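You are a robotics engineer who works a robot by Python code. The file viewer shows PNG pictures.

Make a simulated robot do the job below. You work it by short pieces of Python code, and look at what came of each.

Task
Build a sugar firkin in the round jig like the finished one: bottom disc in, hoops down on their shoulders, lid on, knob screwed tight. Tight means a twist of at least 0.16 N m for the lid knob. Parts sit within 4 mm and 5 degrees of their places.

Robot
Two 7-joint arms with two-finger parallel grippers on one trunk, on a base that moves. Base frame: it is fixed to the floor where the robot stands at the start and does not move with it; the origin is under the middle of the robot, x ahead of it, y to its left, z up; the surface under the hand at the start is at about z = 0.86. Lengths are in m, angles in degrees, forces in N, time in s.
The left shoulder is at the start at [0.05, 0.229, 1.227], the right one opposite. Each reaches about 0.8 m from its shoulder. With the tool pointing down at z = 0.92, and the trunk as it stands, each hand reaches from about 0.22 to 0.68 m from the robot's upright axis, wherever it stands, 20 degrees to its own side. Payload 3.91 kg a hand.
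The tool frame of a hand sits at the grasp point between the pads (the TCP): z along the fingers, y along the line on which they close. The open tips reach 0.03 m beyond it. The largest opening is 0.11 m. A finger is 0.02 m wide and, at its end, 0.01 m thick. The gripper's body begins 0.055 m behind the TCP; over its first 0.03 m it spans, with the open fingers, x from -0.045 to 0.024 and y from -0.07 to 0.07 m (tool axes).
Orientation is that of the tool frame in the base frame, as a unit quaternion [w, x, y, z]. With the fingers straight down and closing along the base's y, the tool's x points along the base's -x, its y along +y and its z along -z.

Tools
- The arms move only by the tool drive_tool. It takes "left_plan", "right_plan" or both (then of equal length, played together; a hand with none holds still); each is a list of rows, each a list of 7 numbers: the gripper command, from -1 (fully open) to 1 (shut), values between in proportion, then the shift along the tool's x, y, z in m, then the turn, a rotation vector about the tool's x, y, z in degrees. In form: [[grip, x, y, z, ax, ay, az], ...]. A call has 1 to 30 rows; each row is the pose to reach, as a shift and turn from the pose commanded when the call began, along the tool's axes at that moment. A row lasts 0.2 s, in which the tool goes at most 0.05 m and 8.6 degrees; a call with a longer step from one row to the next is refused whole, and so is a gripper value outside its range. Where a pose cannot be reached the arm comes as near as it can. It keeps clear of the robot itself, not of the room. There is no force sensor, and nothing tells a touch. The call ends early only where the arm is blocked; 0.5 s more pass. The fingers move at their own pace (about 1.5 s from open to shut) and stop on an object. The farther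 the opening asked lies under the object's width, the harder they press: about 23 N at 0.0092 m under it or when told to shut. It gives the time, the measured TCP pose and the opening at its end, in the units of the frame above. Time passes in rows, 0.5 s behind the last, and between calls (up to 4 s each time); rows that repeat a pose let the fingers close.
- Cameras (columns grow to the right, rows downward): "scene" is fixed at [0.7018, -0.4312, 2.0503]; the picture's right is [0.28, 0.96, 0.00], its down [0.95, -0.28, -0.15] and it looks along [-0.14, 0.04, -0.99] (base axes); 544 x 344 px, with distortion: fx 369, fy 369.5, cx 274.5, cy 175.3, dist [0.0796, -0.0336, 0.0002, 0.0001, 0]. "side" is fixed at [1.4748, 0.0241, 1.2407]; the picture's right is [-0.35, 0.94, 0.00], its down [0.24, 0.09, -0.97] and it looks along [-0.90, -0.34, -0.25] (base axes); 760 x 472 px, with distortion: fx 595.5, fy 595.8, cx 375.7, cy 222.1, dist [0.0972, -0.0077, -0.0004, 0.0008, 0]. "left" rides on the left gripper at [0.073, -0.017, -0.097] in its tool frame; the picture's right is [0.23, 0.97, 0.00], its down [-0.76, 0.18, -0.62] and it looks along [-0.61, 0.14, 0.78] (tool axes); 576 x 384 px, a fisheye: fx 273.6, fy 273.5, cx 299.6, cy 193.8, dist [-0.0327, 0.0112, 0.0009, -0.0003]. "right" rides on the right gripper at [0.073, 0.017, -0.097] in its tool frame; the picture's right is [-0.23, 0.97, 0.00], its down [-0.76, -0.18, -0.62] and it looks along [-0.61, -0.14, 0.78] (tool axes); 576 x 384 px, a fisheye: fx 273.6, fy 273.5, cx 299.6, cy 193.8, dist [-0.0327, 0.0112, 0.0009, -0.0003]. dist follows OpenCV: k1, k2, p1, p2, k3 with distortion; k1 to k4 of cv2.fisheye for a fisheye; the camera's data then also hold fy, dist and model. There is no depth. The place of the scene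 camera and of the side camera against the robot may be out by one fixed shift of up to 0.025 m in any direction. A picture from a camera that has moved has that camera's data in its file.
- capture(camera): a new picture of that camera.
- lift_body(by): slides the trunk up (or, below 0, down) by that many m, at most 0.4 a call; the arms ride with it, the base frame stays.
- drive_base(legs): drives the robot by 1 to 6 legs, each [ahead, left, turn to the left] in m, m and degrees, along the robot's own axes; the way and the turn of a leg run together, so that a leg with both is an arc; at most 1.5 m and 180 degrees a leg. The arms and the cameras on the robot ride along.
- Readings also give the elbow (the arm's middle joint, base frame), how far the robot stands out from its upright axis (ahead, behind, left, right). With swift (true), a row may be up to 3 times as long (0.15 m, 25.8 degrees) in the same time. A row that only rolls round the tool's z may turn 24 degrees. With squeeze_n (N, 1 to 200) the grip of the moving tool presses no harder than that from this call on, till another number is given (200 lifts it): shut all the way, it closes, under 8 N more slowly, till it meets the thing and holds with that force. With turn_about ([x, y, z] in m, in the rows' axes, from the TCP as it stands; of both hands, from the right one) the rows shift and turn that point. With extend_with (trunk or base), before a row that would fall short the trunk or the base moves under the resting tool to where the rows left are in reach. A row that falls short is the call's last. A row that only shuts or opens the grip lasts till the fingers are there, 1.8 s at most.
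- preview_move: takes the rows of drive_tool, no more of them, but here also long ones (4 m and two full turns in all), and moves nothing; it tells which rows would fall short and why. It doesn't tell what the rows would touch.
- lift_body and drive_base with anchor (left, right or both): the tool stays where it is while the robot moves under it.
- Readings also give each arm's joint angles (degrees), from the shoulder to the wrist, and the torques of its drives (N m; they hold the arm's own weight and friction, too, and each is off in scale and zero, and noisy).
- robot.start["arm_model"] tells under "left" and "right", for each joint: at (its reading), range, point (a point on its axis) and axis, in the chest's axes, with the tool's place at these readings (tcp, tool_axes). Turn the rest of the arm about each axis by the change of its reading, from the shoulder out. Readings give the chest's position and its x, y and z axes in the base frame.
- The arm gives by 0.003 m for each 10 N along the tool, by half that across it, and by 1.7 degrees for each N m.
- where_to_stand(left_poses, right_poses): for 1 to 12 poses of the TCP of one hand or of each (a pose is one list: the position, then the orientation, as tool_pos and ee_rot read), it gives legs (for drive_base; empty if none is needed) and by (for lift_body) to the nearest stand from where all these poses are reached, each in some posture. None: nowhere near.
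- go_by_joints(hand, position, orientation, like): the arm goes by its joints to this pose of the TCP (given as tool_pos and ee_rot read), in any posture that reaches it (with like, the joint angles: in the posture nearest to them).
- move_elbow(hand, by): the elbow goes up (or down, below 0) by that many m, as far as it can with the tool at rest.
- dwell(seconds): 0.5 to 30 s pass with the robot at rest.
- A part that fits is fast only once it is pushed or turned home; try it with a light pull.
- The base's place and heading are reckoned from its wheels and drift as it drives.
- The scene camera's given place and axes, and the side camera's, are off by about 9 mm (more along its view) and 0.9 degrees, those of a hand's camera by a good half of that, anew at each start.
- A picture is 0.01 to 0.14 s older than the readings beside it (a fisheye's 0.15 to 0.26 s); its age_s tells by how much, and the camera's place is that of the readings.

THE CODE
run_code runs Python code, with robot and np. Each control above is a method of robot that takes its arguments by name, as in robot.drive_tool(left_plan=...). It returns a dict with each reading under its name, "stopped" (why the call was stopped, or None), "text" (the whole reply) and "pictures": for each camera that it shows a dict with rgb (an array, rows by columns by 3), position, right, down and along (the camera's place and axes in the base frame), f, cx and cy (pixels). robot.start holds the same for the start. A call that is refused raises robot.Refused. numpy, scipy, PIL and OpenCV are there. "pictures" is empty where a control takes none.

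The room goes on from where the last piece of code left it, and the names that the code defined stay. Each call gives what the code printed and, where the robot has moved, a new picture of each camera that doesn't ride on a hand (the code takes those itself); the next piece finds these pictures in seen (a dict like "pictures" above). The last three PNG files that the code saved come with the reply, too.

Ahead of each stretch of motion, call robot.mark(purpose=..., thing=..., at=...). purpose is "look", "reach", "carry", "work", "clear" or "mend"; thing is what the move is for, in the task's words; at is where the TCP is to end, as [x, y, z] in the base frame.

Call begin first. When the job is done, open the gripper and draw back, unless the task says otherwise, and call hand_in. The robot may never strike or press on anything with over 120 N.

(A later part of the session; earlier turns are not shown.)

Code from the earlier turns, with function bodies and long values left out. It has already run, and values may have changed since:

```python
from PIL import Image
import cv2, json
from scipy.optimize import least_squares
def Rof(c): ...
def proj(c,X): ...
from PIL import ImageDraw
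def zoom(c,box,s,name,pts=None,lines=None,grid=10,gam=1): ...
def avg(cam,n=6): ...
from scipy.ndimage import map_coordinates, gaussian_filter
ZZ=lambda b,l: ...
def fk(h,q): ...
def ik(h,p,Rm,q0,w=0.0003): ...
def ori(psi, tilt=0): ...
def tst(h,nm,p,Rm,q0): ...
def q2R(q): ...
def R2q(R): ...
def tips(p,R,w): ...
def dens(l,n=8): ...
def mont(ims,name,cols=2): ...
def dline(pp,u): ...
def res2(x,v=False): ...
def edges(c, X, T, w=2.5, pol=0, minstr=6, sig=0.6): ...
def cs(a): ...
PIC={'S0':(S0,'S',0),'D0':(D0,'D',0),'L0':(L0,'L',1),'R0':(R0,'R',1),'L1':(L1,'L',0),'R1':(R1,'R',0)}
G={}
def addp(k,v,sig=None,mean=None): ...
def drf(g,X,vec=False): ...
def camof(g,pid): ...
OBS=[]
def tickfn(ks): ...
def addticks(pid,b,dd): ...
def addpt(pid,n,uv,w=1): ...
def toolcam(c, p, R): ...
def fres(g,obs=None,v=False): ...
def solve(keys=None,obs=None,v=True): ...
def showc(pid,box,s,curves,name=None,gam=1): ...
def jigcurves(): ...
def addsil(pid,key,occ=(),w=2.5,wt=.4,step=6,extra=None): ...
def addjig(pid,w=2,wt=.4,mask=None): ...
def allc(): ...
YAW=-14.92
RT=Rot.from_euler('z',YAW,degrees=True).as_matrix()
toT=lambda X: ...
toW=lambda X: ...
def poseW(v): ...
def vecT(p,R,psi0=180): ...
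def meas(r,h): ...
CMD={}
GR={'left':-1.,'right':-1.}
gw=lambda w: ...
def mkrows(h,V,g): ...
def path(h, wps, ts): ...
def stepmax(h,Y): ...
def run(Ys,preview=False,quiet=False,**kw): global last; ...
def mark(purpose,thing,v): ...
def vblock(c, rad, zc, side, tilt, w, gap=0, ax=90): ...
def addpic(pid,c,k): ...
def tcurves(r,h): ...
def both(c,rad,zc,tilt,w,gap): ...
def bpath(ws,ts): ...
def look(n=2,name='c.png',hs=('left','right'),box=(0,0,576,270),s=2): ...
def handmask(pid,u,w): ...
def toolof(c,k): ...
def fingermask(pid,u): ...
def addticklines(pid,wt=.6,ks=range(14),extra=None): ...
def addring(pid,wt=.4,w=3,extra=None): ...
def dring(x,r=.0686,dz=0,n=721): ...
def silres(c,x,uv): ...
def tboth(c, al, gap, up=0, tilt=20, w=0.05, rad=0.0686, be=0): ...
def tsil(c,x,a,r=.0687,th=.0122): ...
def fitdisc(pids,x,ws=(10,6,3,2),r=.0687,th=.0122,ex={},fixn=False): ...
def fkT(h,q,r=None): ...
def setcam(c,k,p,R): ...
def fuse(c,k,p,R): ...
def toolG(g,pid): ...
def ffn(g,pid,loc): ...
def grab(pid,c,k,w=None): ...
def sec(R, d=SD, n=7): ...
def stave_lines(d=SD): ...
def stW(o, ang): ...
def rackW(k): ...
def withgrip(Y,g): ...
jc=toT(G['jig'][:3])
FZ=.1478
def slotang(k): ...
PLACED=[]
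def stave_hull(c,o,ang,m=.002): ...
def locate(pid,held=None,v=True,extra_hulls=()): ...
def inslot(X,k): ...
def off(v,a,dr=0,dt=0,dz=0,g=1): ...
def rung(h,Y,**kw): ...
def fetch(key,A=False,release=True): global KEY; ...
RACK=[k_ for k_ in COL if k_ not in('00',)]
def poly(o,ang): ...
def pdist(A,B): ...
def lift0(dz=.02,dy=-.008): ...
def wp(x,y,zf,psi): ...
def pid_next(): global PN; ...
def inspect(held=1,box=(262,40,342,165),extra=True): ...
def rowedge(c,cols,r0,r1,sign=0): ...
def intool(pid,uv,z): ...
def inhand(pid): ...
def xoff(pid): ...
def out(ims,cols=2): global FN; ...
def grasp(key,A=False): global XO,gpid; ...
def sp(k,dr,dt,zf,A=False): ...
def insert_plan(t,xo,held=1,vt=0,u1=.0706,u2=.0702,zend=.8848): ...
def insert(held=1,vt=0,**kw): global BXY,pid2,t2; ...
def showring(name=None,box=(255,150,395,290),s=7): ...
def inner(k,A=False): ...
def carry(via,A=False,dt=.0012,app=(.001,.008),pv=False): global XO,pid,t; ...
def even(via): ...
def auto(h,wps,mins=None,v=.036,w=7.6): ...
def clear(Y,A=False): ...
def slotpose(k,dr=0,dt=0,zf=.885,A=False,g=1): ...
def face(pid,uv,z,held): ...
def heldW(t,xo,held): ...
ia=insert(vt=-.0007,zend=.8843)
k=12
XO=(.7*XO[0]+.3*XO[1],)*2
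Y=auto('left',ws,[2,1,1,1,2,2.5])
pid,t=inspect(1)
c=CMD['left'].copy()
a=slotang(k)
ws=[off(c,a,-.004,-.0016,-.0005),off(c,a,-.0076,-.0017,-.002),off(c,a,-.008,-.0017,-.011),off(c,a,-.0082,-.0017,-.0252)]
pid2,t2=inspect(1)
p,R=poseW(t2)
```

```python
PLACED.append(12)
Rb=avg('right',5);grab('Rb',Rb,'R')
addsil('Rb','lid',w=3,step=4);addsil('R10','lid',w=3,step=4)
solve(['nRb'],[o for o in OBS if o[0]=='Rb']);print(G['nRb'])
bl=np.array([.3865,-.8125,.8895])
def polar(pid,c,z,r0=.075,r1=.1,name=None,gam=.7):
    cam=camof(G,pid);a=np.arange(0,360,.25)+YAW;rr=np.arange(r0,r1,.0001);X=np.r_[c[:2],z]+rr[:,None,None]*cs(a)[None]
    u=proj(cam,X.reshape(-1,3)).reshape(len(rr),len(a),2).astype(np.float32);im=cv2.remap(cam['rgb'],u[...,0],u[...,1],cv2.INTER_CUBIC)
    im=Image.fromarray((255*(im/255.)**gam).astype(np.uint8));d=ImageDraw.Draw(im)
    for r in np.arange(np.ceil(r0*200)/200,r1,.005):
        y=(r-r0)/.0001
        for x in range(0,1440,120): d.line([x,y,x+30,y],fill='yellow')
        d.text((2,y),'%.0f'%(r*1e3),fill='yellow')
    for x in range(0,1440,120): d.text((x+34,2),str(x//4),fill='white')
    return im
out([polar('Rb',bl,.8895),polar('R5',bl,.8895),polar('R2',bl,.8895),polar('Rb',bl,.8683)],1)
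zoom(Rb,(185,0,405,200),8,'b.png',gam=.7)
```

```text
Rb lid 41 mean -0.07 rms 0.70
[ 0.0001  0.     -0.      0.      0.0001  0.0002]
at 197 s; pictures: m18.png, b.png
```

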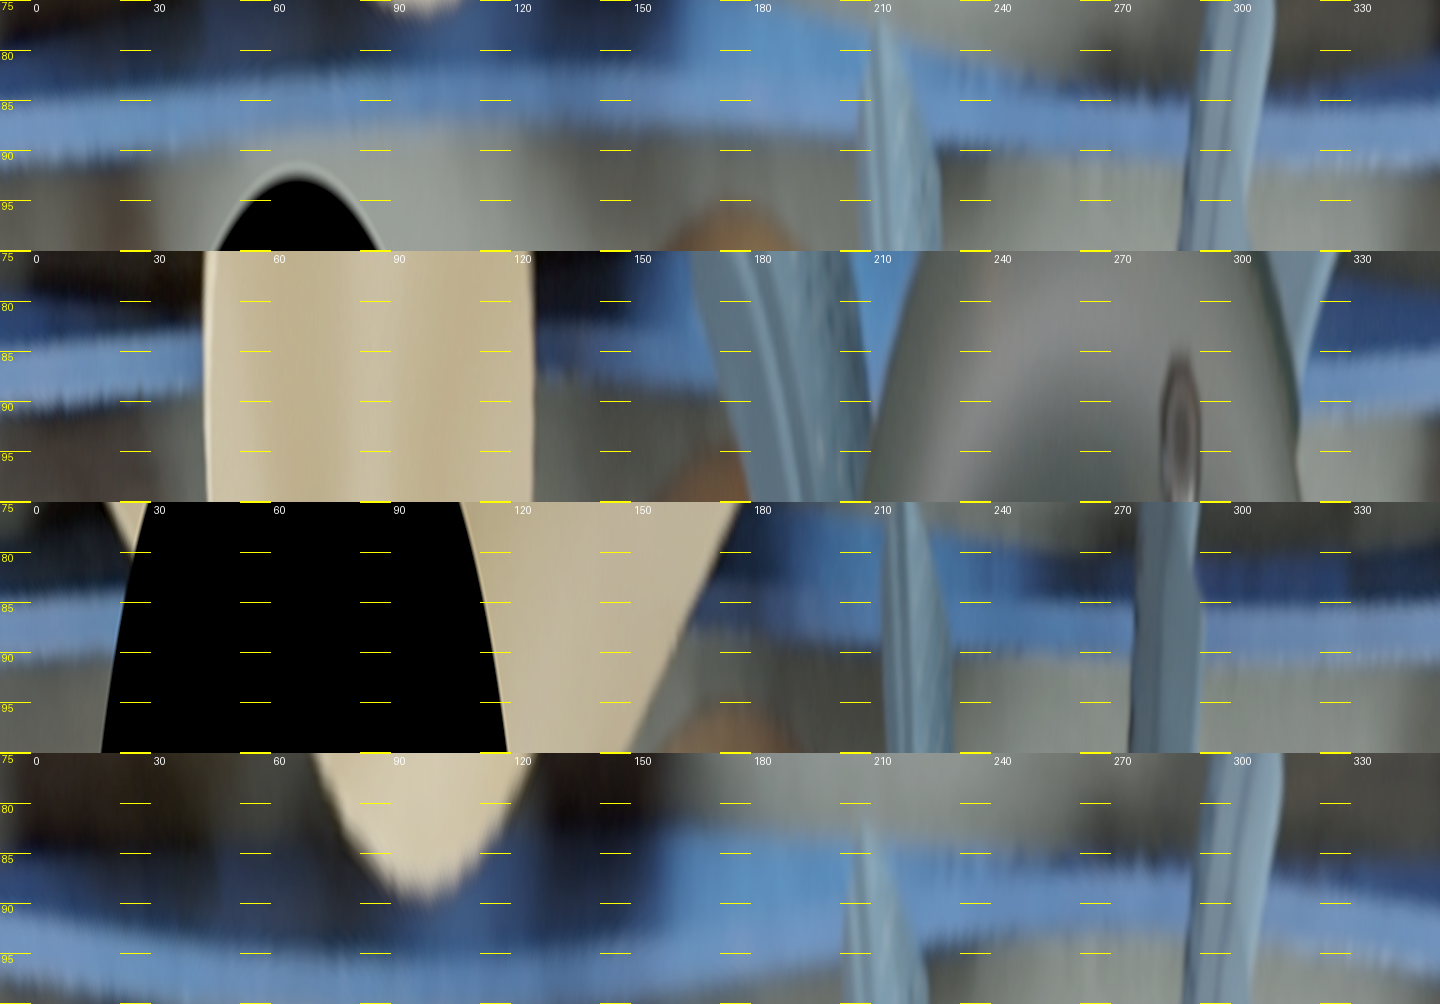

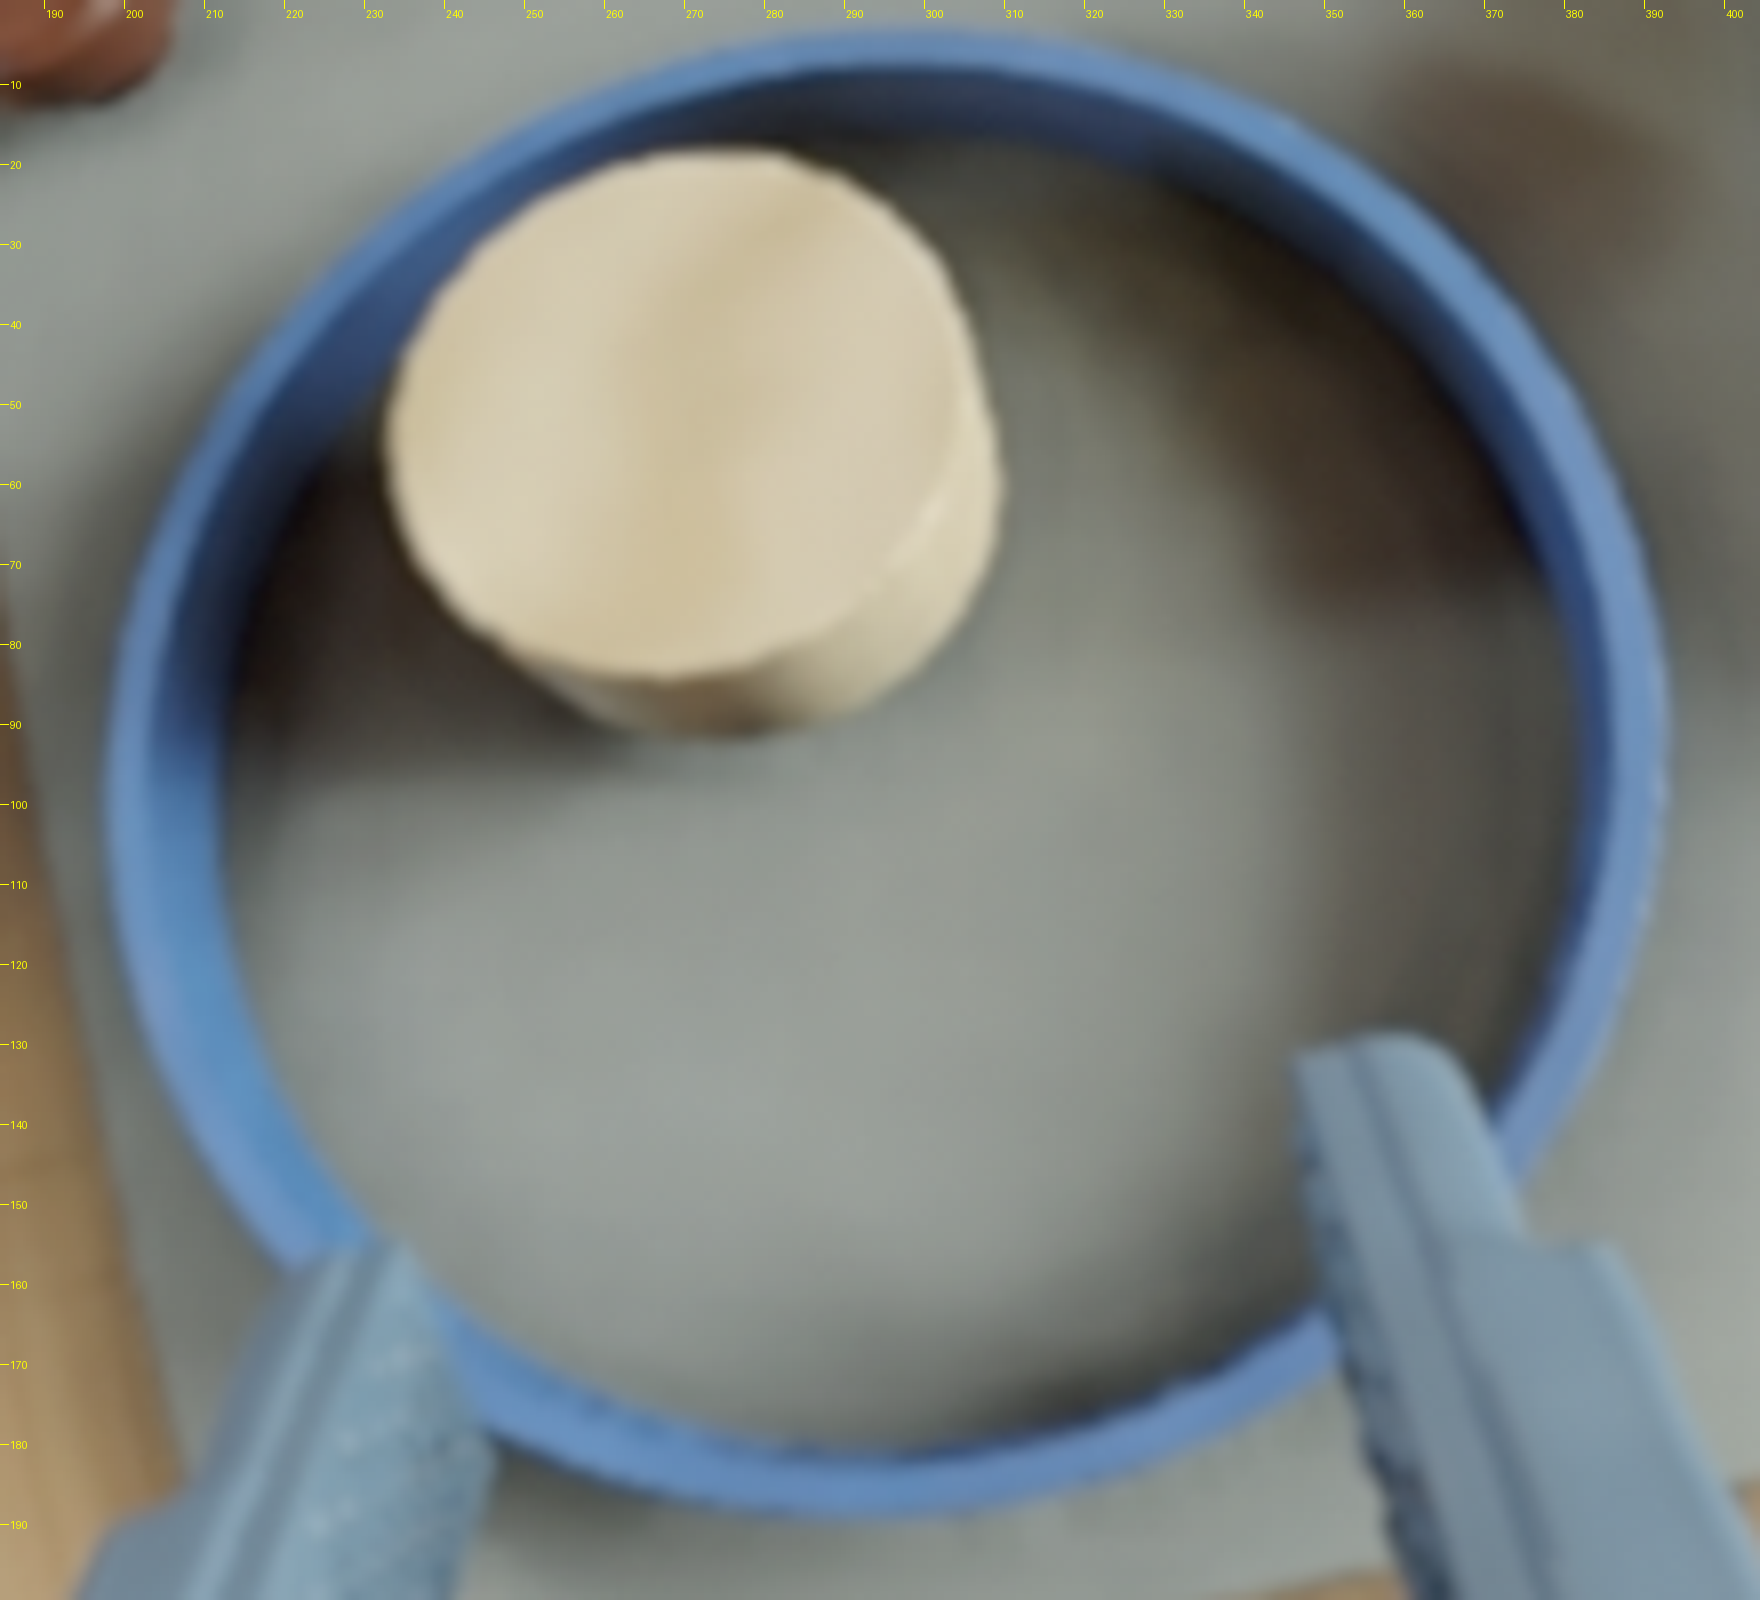

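```python
bc=toT(bl)+[.0014,-.0015,0];print(bc)
BI={'left':np.array([.0003,-.0007,-.0004,0,0,0,0]),'right':np.array([.0013,-.0003,.0002,0,0,0,0])}
RB=.0895;HT,HW=25,.07
def hb(c,zc,gap,al=0,rad=RB): return tboth([c[0],c[1],zc],al,gap,0,HT,HW,rad)
def handpts(v,w):
    p,R=poseW(v);B=[[x,s*(w/2+y),z] for x in(-.01,.01) for s in(-1,1) for y,z in((0,.03),(.01,.03),(.017,0),(0,-.02),(.017,-.05))]
    B+=[[x,y,z] for x in(-.024,.024) for y in(-.07,-.035,0,.035,.07) for z in(-.055,-.1)]+[[-.047,y,z] for y in(-.02,.02) for z in(-.055,-.1)]
    B+=[[.05*np.cos(a),.05*np.sin(a),z] for a in np.arange(0,6.28,.5) for z in(-.12,-.16,-.2)]+[[.073+x,y,-.097+z] for x,z in((-.015,-.012),(.015,.012),(.035,-.015)) for y in(-.035,.035)]
    return toT(np.array(B)@R.T+p)
def ringclear(h,Y,top=1.036,r=.085):
    o=[]
    for v in Y:
        Q=handpts(v[:6],(1-v[6])*.055);d=np.linalg.norm(Q[:,:2]-jc[:2],axis=1)-r;o.append(np.hypot(np.maximum(d,0),np.maximum(Q[:,2]-top,0)).min())
    return np.round(np.array(o)*1e3).astype(int)
pre=hb(bc,.880+.018,.012);c=CMD['left'].copy();go=gw(.024)
g0=GR['left'];GR['left']=go
YL=auto('left',[np.r_[c[:2],c[2]+.036,c[3],0,0,go],[-.035,.0,1.098,232,4,0,gw(.04)],[-.012,-.13,1.085,256,15,0,gw(.065)],[pre['left'][0],pre['left'][1]+.012,1.0,268,23,0,gw(.07)],pre['left']],[2,2,1,1,3])
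n=len(YL);YR=path('right',[pre['right']],[n])
YL=np.vstack([np.r_[c,go],YL]);YR=np.vstack([np.r_[CMD['right'],GR['right']],YR])
print(ringclear('left',YL))
g=hb(bc,.880,-.005)
r=run({'left':np.vstack([YL,g['left']]),'right':np.vstack([YR,g['right']])},True)
if 'every row' in r['text']:
    mark('reach','blue hoop',pre['left'])
    r=run({'left':YL,'right':YR});print(toT(r['left_elbow']))
    La,Ra=look();grab('La',La,'L');grab('Ra',Ra,'R')
```

```text
[-0.0009 -0.3522  0.8895]
[ 0  0  0 18 31 31 28 25 44 72 65 68 68 56 46 41]
left 17 steps 0.039 7.9
right 17 steps 0.025 0.5
every row is in reach
left t 200.8 err mm [ 1.4 -1.6  0.4] deg [ 0.06  0.22 -0.17] w 0.0701 q [85.0, -15.1, -109.4, 59.1, -74.7, 48.3, -22.5] chest z 1.2163
right t 200.8 err mm [-0.1 -0.4  2.1] deg [ 0.03 -0.11 -0.04] w 0.069 q [36.0, 71.2, -41.7, 78.8, -79.1, 82.4, -90.2] chest z 1.2163
[-0.1062  0.111   1.1828]
at 201 s; pictures: scene, side, c.png
```

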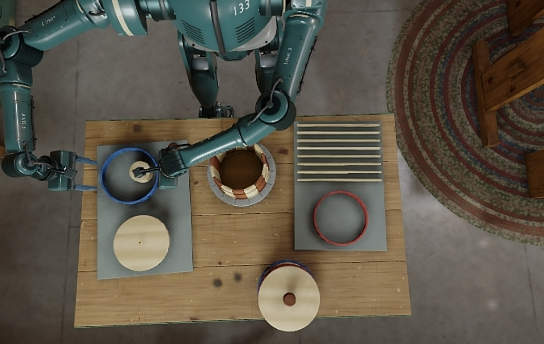

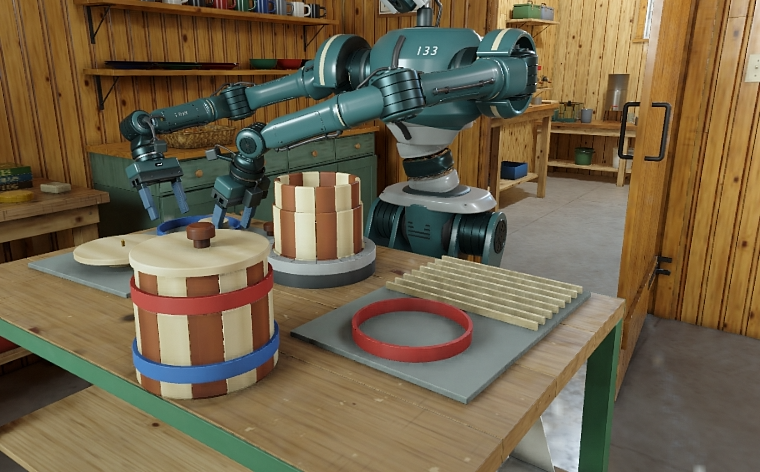

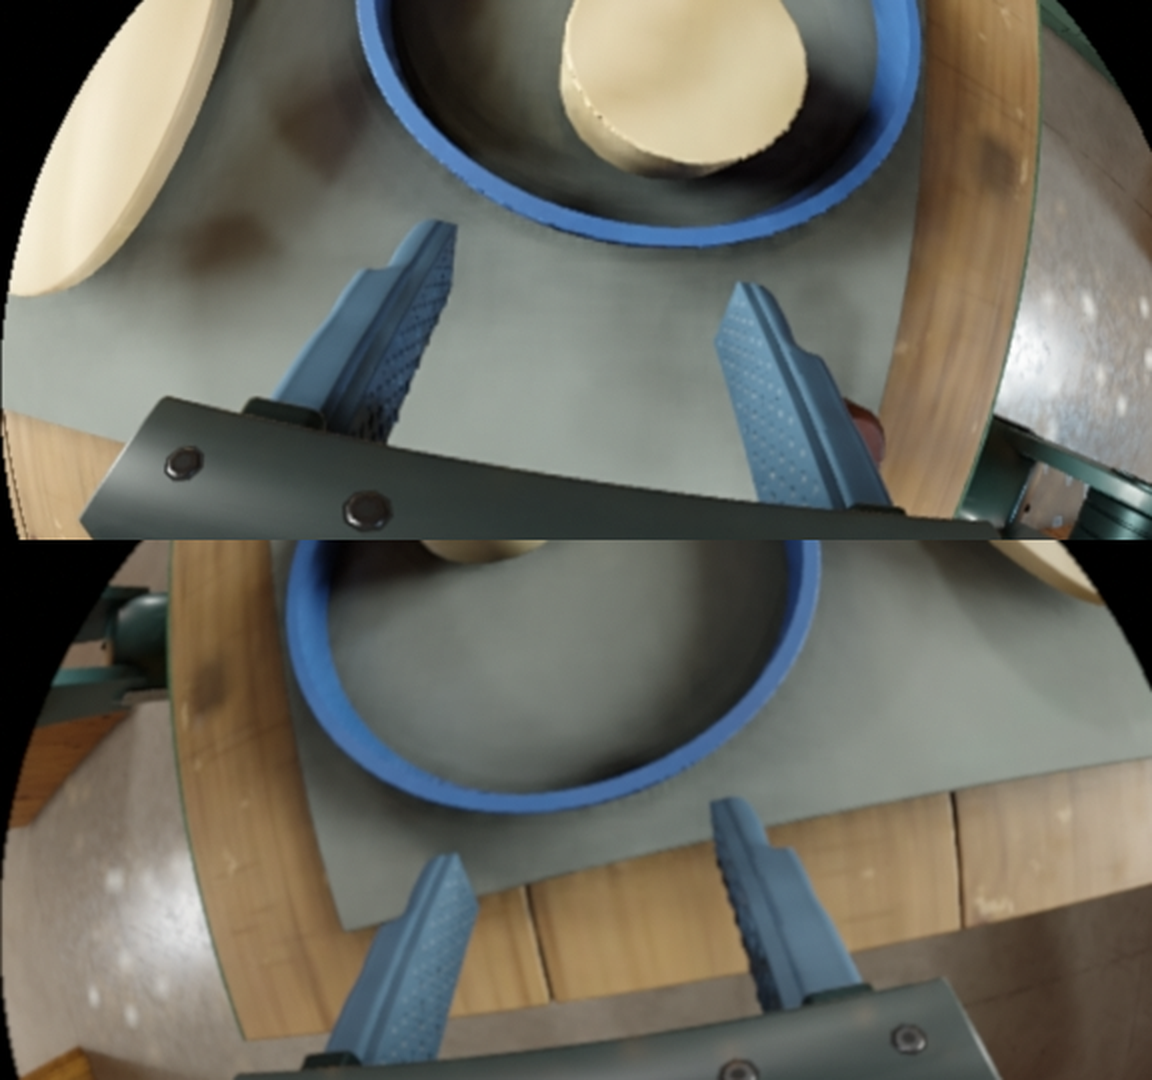

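```python
def chroma(c,kind):
    a=(c['rgb']/255.)**1.8;ch=(a[...,2]-a[...,0]) if kind=='blue' else (a[...,0]-1.0*a[...,1]-.6*a[...,2])
    c2=dict(c);g=np.clip(ch,0,None)*600;c2['_g']=gaussian_filter(np.repeat(g[...,None],3,2),(.6,.6,0));return c2
def fithoop(pids,x,r,kind='blue',th=.021,ws=(6,3,2),freer=False,level=False,ex={},usechroma=True):
    x=np.r_[x,r]
    for w in ws:
        dat=[]
        for pid in pids:
            c=camof(G,pid);a=np.radians(np.arange(0,360,3.));X,T=tsil(c,x[:5],a,x[5],th)
            # outward normal in the picture
            ok,uv,n=edges(chroma(c,kind) if usechroma else c,X,T,w if pid[0] in'LR' else 2,minstr=5,pol=(-1 if usechroma else 0)*np.sign(((proj(c,X+.001*np.cross(T,[0,0,1.]))-proj(c,X))*edges(c,X,T,1)[2]).sum(1).mean()));ok&=fingermask(pid,uv)
            if pid in ex: ok&=ex[pid](uv)
            dat.append((c,a[ok],uv[ok],n[ok]))
        f=lambda y:np.concatenate([((proj(c,tsil(c,y[:5],a,y[5],th)[0])-uv)*n).sum(1) for c,a,uv,n in dat]+[y[3:5]*(1e4 if level else 10),[(y[5]-r)*(1e2 if freer else 1e5)]])
        s=least_squares(f,x,loss='soft_l1',f_scale=.4,x_scale=[.01,.01,.01,.1,.1,.01]);x=s.x
    print('n',[len(d[1]) for d in dat],'med %.2f'%np.median(np.abs(s.fun)),'T',toT(x[:3]),'slope',np.round(np.degrees(np.r_[x[3:5],0]@RT)[:2],2),'r %.4f'%x[5]);return x
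xb=fithoop(['La','Ra','Rb'],np.r_[toW(bc),0,0],.0895,freer=True,level=True)
out([polar('La',xb,xb[2]),polar('Ra',xb,xb[2]),polar('Rb',xb,xb[2])],1)
```

```text
n [57, 63, 96] med 0.37 T [-0.0007 -0.3514  0.8891] slope [0. 0.] r 0.0893
at 201 s; pictures: m19.png
```

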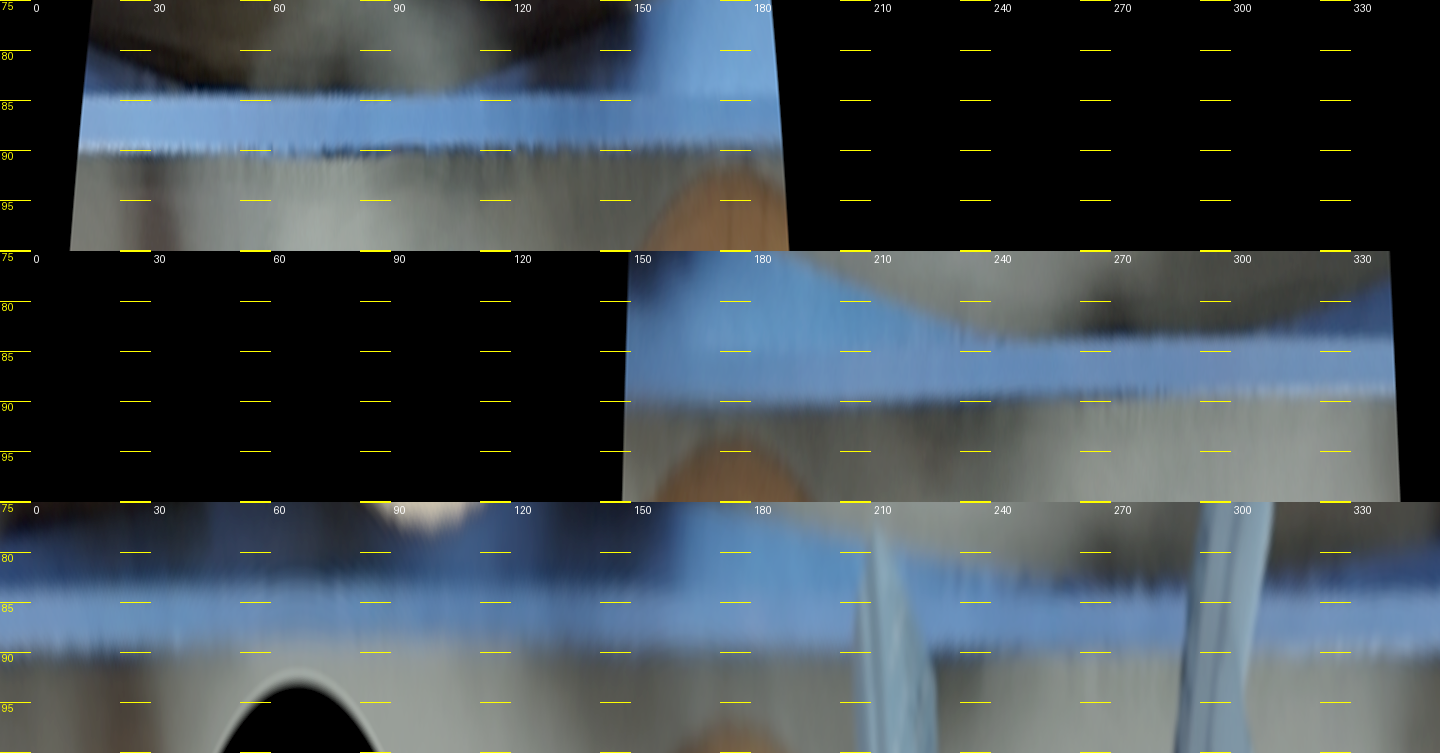

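```python
bc=toT(xb[:3]);RB=.0893
def hb(c,zc,gap,al=0,rad=None): return tboth([c[0],c[1],zc],al,gap,0,HT,HW,rad or RB)
w1=hb(bc,.8803,.005);w2=hb(bc,.8798,-.005)
mark('reach','blue hoop',w2['right'])
r=run(bpath([w1,w2],[3,7]))
Lb,Rc2=look()
```

```text
left t 202.5 err mm [ 1.7  4.  -0.3] deg [-0.01 -0.52 -0.17] w 0.0708 q [81.8, -18.7, -110.1, 52.9, -74.9, 48.8, -24.9] chest z 1.2163
right t 202.5 err mm [ 1.1 -4.7  1.2] deg [-0.28 -1.03 -0.01] w 0.0695 q [34.7, 69.8, -42.7, 79.9, -81.0, 79.7, -88.4] chest z 1.2163
at 203 s; pictures: scene, side, c.png
```

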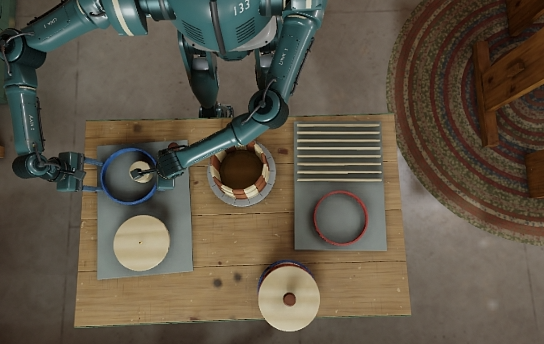

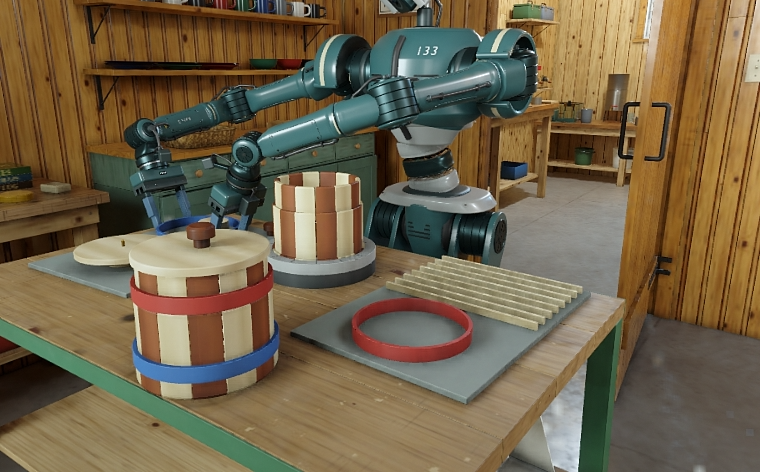

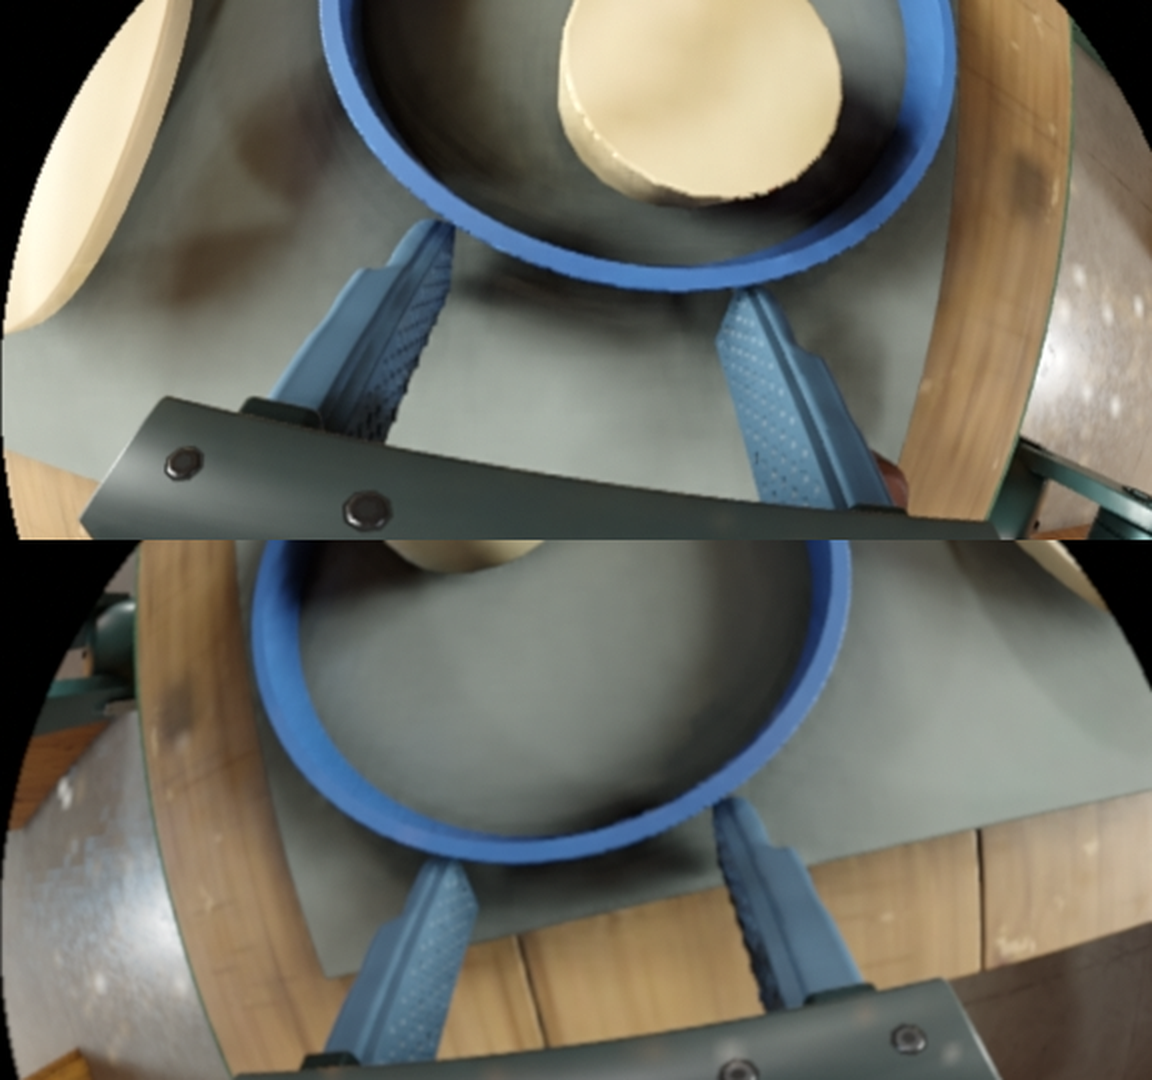

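```python
ws=[hb(bc,.925,-.005),hb([0,-.315],1.0,-.005),hb([0,-.245],1.055,-.005),hb([-.001,-.19],1.064,-.005)]
Ys=bpath(ws,[6,15,24,30]);print(ringclear('left',Ys['left']))
r=run(Ys,True)
if 'every row' in r['text']:
    mark('carry','blue hoop',ws[-1]['right'])
    r=run(Ys);Lb,Rc2=look()
```

```text
[51 55 57 60 63 67 71 73 72 72 73 74 74 74 70 67 64 62 62 63 64 67 70 71 62 52 42 33 28 26]
left 30 steps 0.012 0.0
right 30 steps 0.012 0.0
every row is in reach
left t 208.9 err mm [ 1.8  4.4 -1.4] deg [ 0.07 -0.62 -0.12] w 0.0714 q [104.5, 15.1, -100.4, 91.9, -68.2, 59.9, -19.3] chest z 1.2168
right t 208.9 err mm [ 1.  -3.9  0.9] deg [-0.37 -1.14  0.08] w 0.0698 q [57.0, 61.1, -39.3, 105.0, -81.1, 98.4, -47.9] chest z 1.2168
at 209 s; pictures: scene, side, c.png
```

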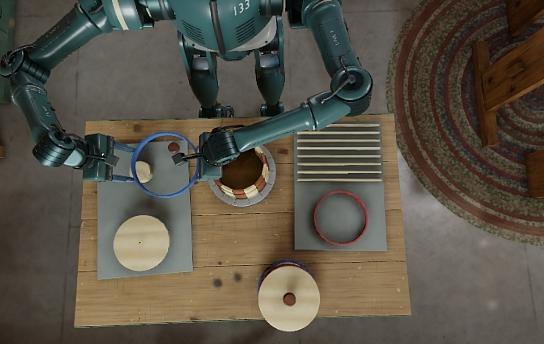

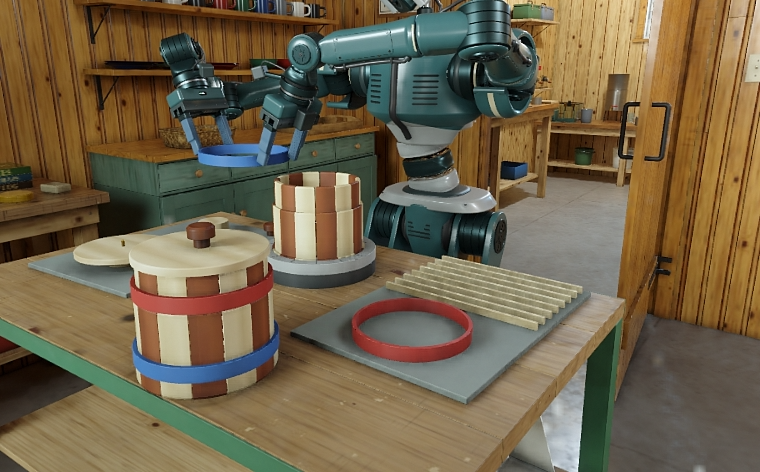

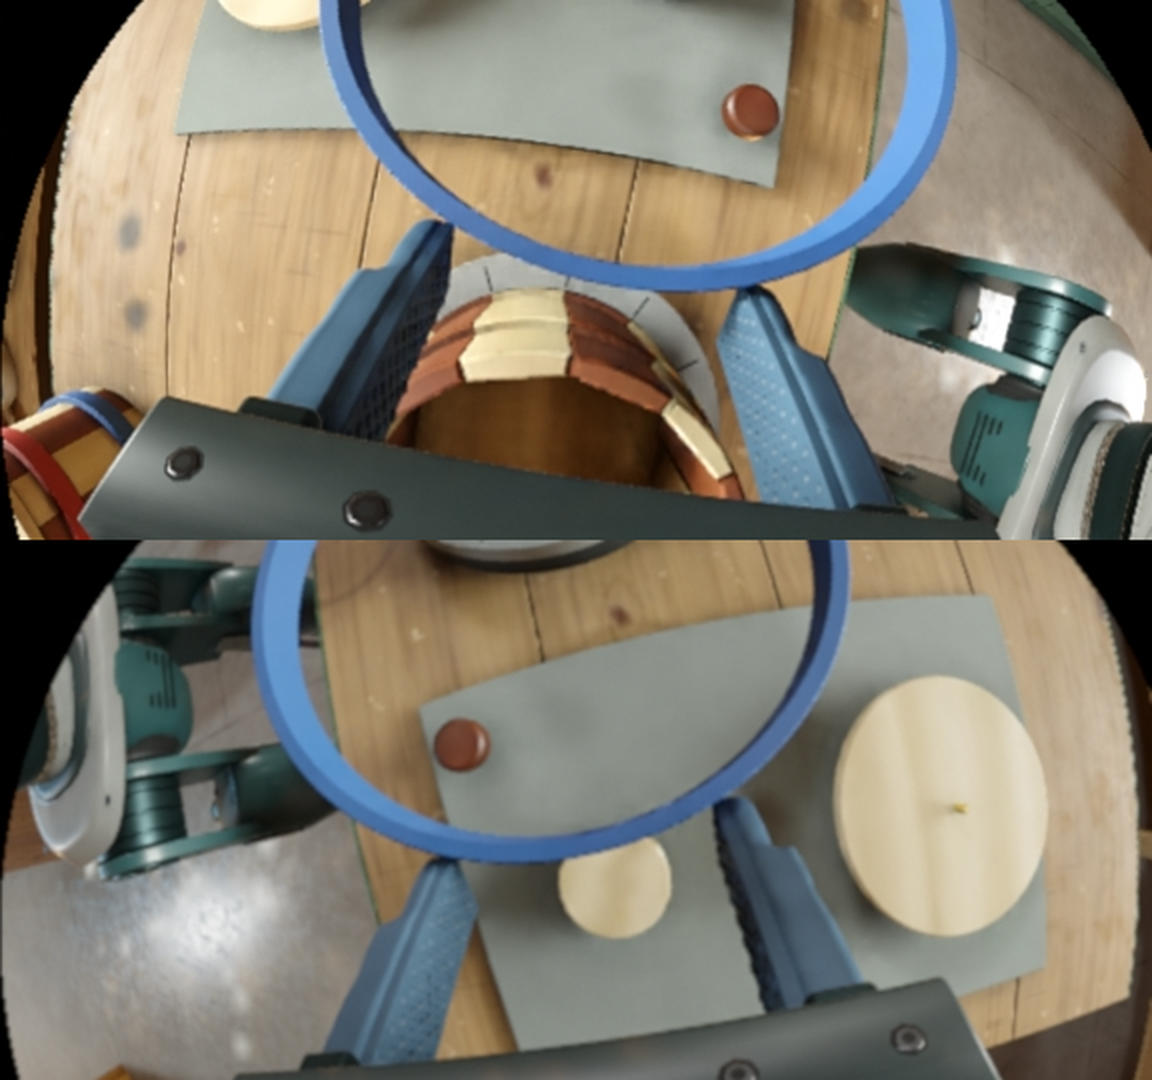

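```python
hc=jc[:2]+[-.0006,0]
ws=[hb([hc[0],-.16],1.064,-.005),hb([hc[0],-.02],1.063,-.005),hb(hc,1.054,-.005),hb(hc,1.034,-.005)]
Ys=bpath(ws,[5,20,25,30]);print(ringclear('left',Ys['left']),ringclear('right',Ys['right']))
r=run(Ys,True)
if 'every row' in r['text']:
    mark('carry','blue hoop',ws[-1]['right'])
    r=run(Ys);Lc_,Rc_=look(3);grab('Lc',Lc_,'L');grab('Rc',Rc_,'R')
    xb=fithoop(['Lc','Rc'],np.r_[toW([*hc,1.043]),0,0],RB)
```

```text
[24 22 20 20 20 20 20 20 20 20 20 20 20 20 20 19 19 19 19 19 18 18 19 20 18 15 10  5  0  0] [184 179 172 165 158 150 142 133 123 113 103  93  83  73  64  55  48  41  36  33  29  26  23  20  18  14   9   4   0   0]
left 30 steps 0.011 0.0
right 30 steps 0.011 0.0
every row is in reach
left t 215.2 err mm [0.4 3.7 0.3] deg [ 0.38 -0.63 -0.02] w 0.0715 q [101.9, 47.1, -102.5, 106.3, -68.6, 64.2, -37.3] chest z 1.2154
right t 215.2 err mm [ 1.1 -4.1 -0.3] deg [-0.13 -0.96  0.05] w 0.0699 q [63.1, 34.7, -52.8, 107.5, -95.8, 93.8, -23.9] chest z 1.2154
n [53, 58] med 0.37 T [0.     0.0022 1.0423] slope [ 0.53 -1.09] r 0.0893
at 215 s; pictures: scene, side, c.png
```

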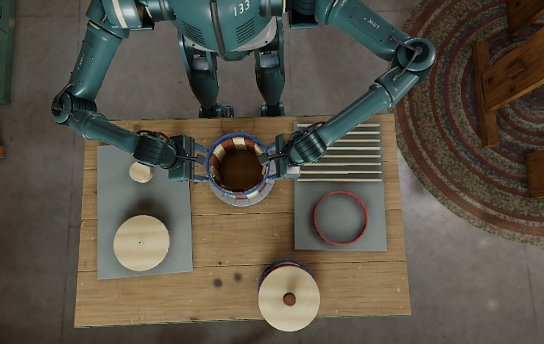

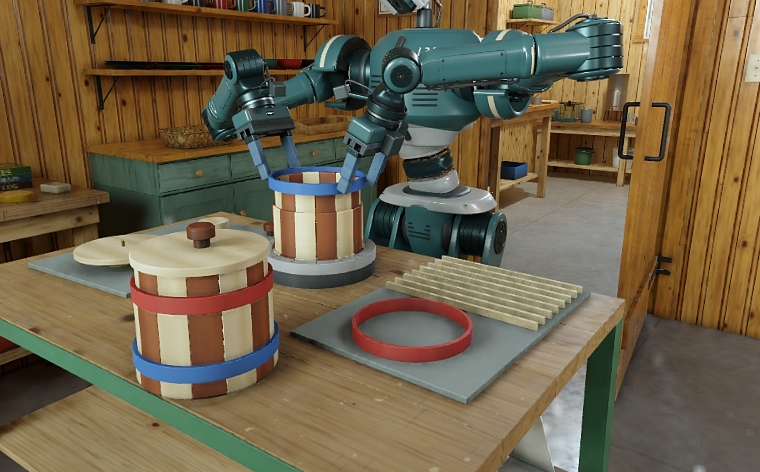

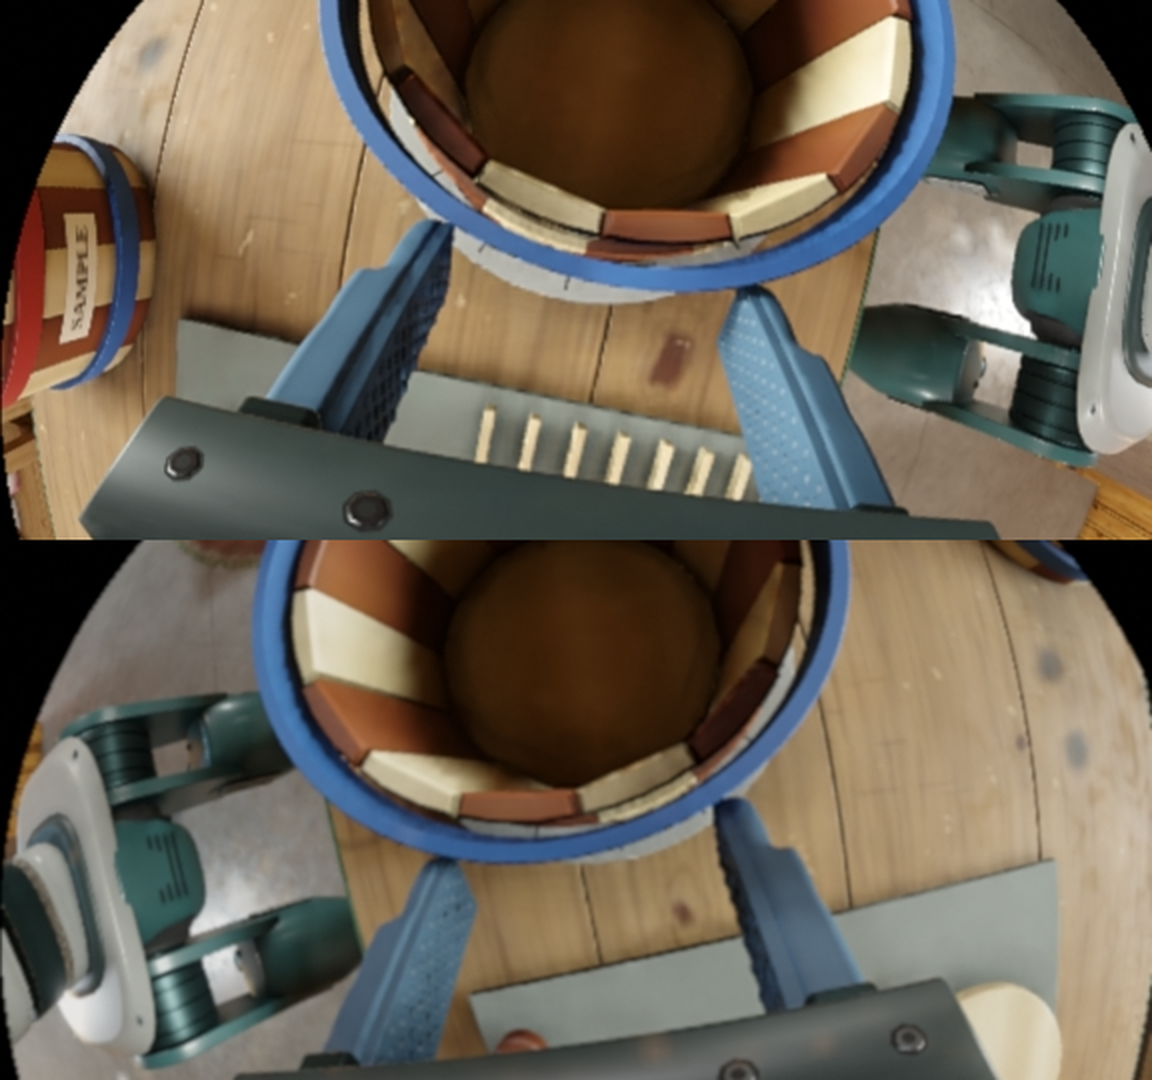

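```python
J=G['jig']
def pz(pid,z,r0=.064,r1=.094,c=None): return polar(pid,J if c is None else c,z,r0,r1,gam=.6)
for pid_ in('Lc','Rc'): fithoop([pid_],xb[:5],RB,ws=(2,2),level=True)
out([pz('Lc',1.0345),pz('Rc',1.0345),pz('Lc',1.0423),pz('Rc',1.0423)],1)
out([pz('Lc',.991),pz('Rc',.991)],1);print(jc)
```

```text
n [54] med 0.16 T [-0.0004  0.0024  1.0432] slope [0. 0.] r 0.0893
n [60] med 0.22 T [-0.0001  0.0022  1.0415] slope [ 0. -0.] r 0.0893
[-0.0006  0.0015  0.9052]
at 215 s; pictures: m20.png, m21.png
```

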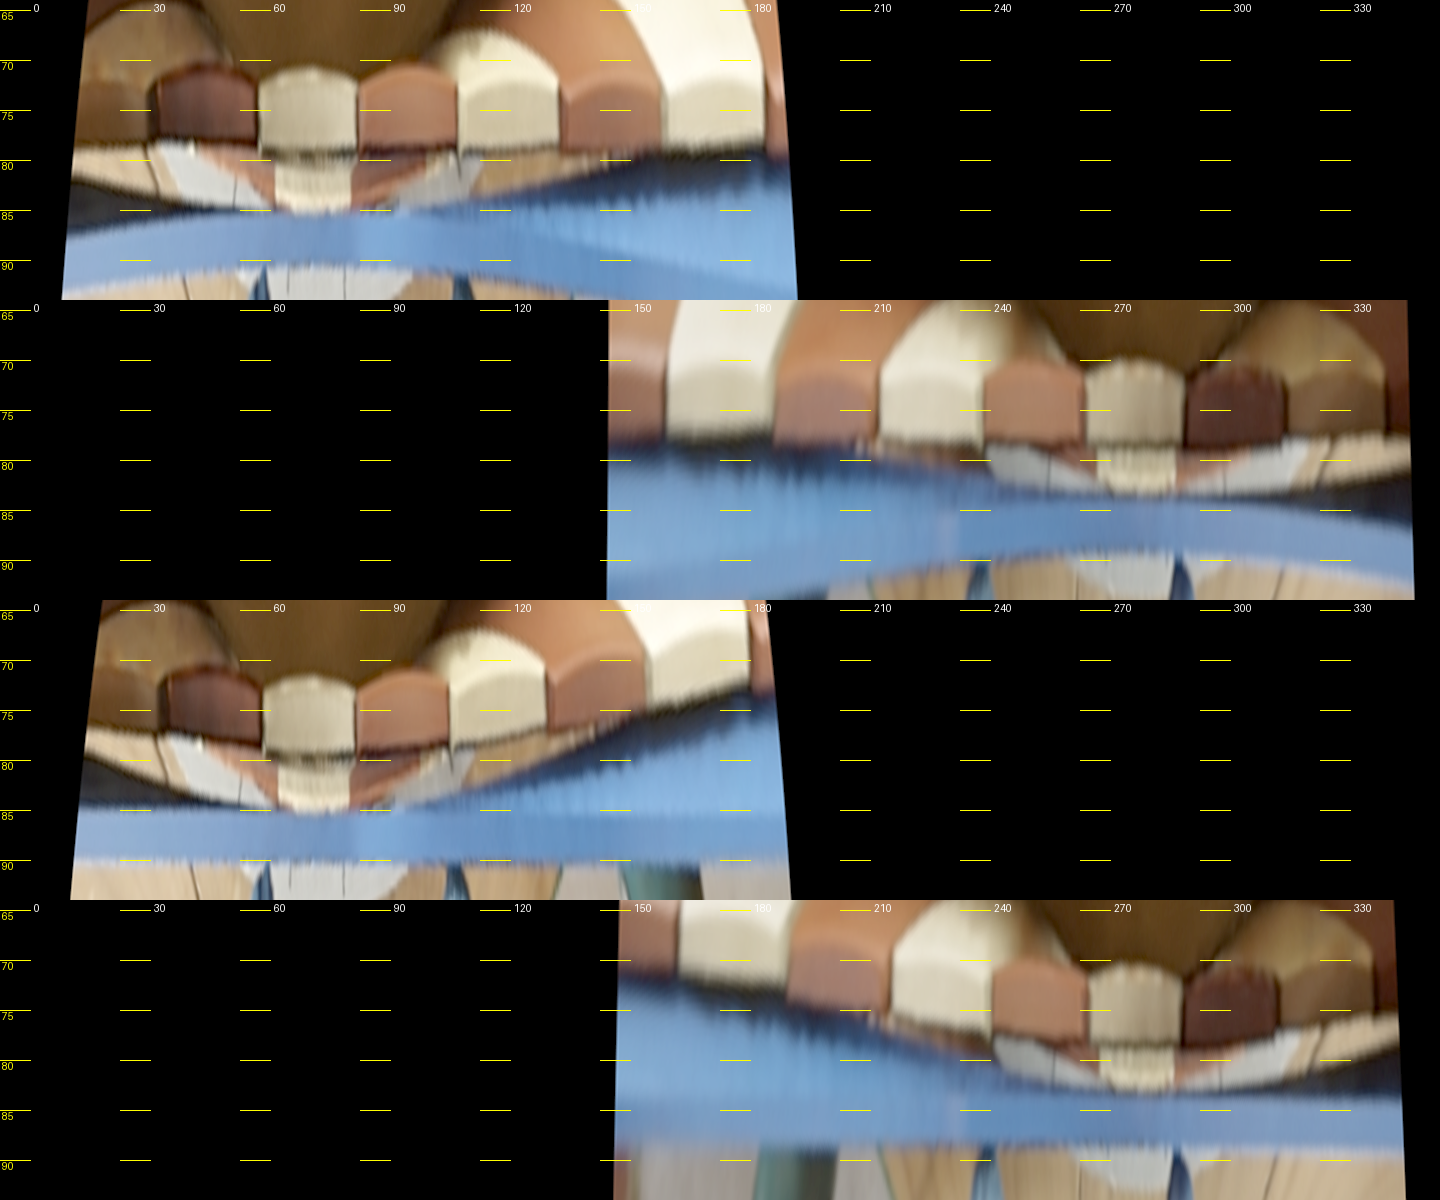

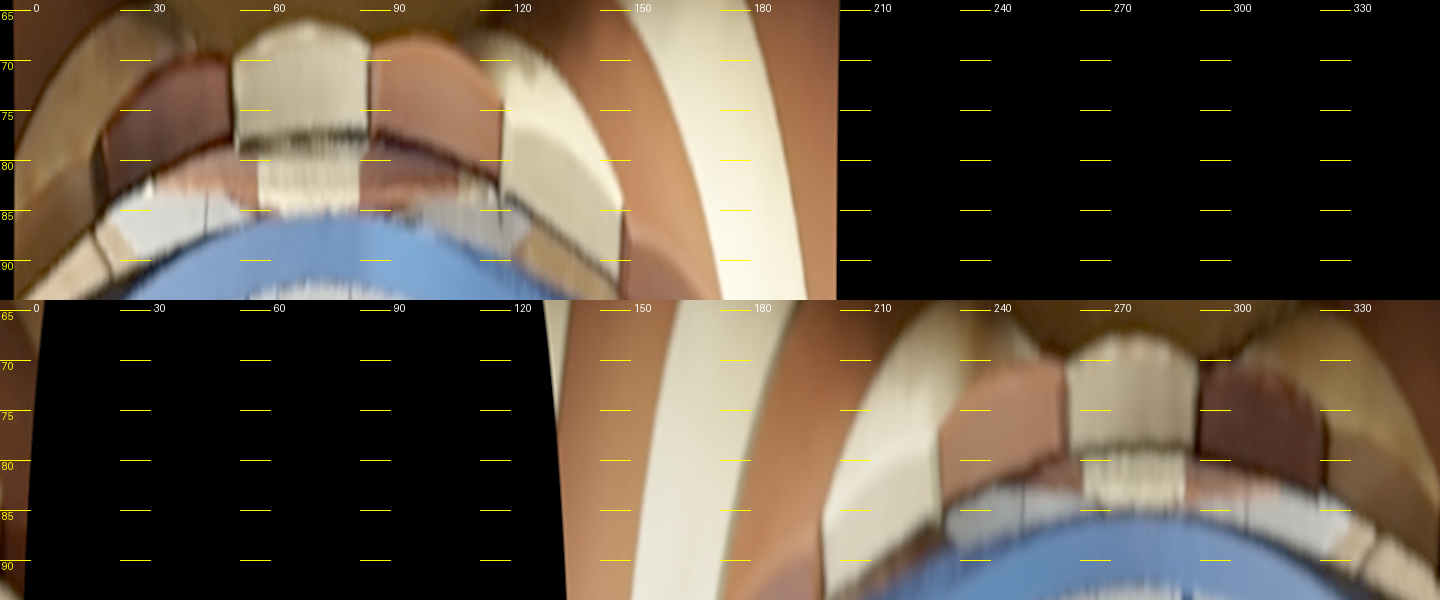

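```python
hc=hc+[-.0001,-.0005]
ws=[hb(hc,1.008,-.005),hb(hc,.9985,-.005)]
mark('carry','blue hoop',ws[-1]['right'])
r=run(bpath(ws,[5,9]));Ld,Rd=look(3);grab('Ld',Ld,'L');grab('Rd',Rd,'R')
xb=fithoop(['Ld','Rd'],np.r_[toW([*hc,1.007]),0,0],RB)
out([showring()],1)
```

```text
left t 217.2 err mm [0.5 5.4 0.8] deg [ 0.38 -0.63 -0.02] w 0.0715 q [99.4, 46.6, -105.7, 106.2, -71.1, 59.8, -38.1] chest z 1.2156
right t 217.2 err mm [ 1.6 -2.8  0.1] deg [-0.03 -1.13  0.  ] w 0.07 q [59.2, 35.6, -54.7, 107.4, -99.2, 90.1, -26.1] chest z 1.2156
n [27, 34] med 0.37 T [-0.      0.0027  1.0067] slope [ 0.05 -0.53] r 0.0893
at 217 s; pictures: scene, side, c.png, m22.png
```

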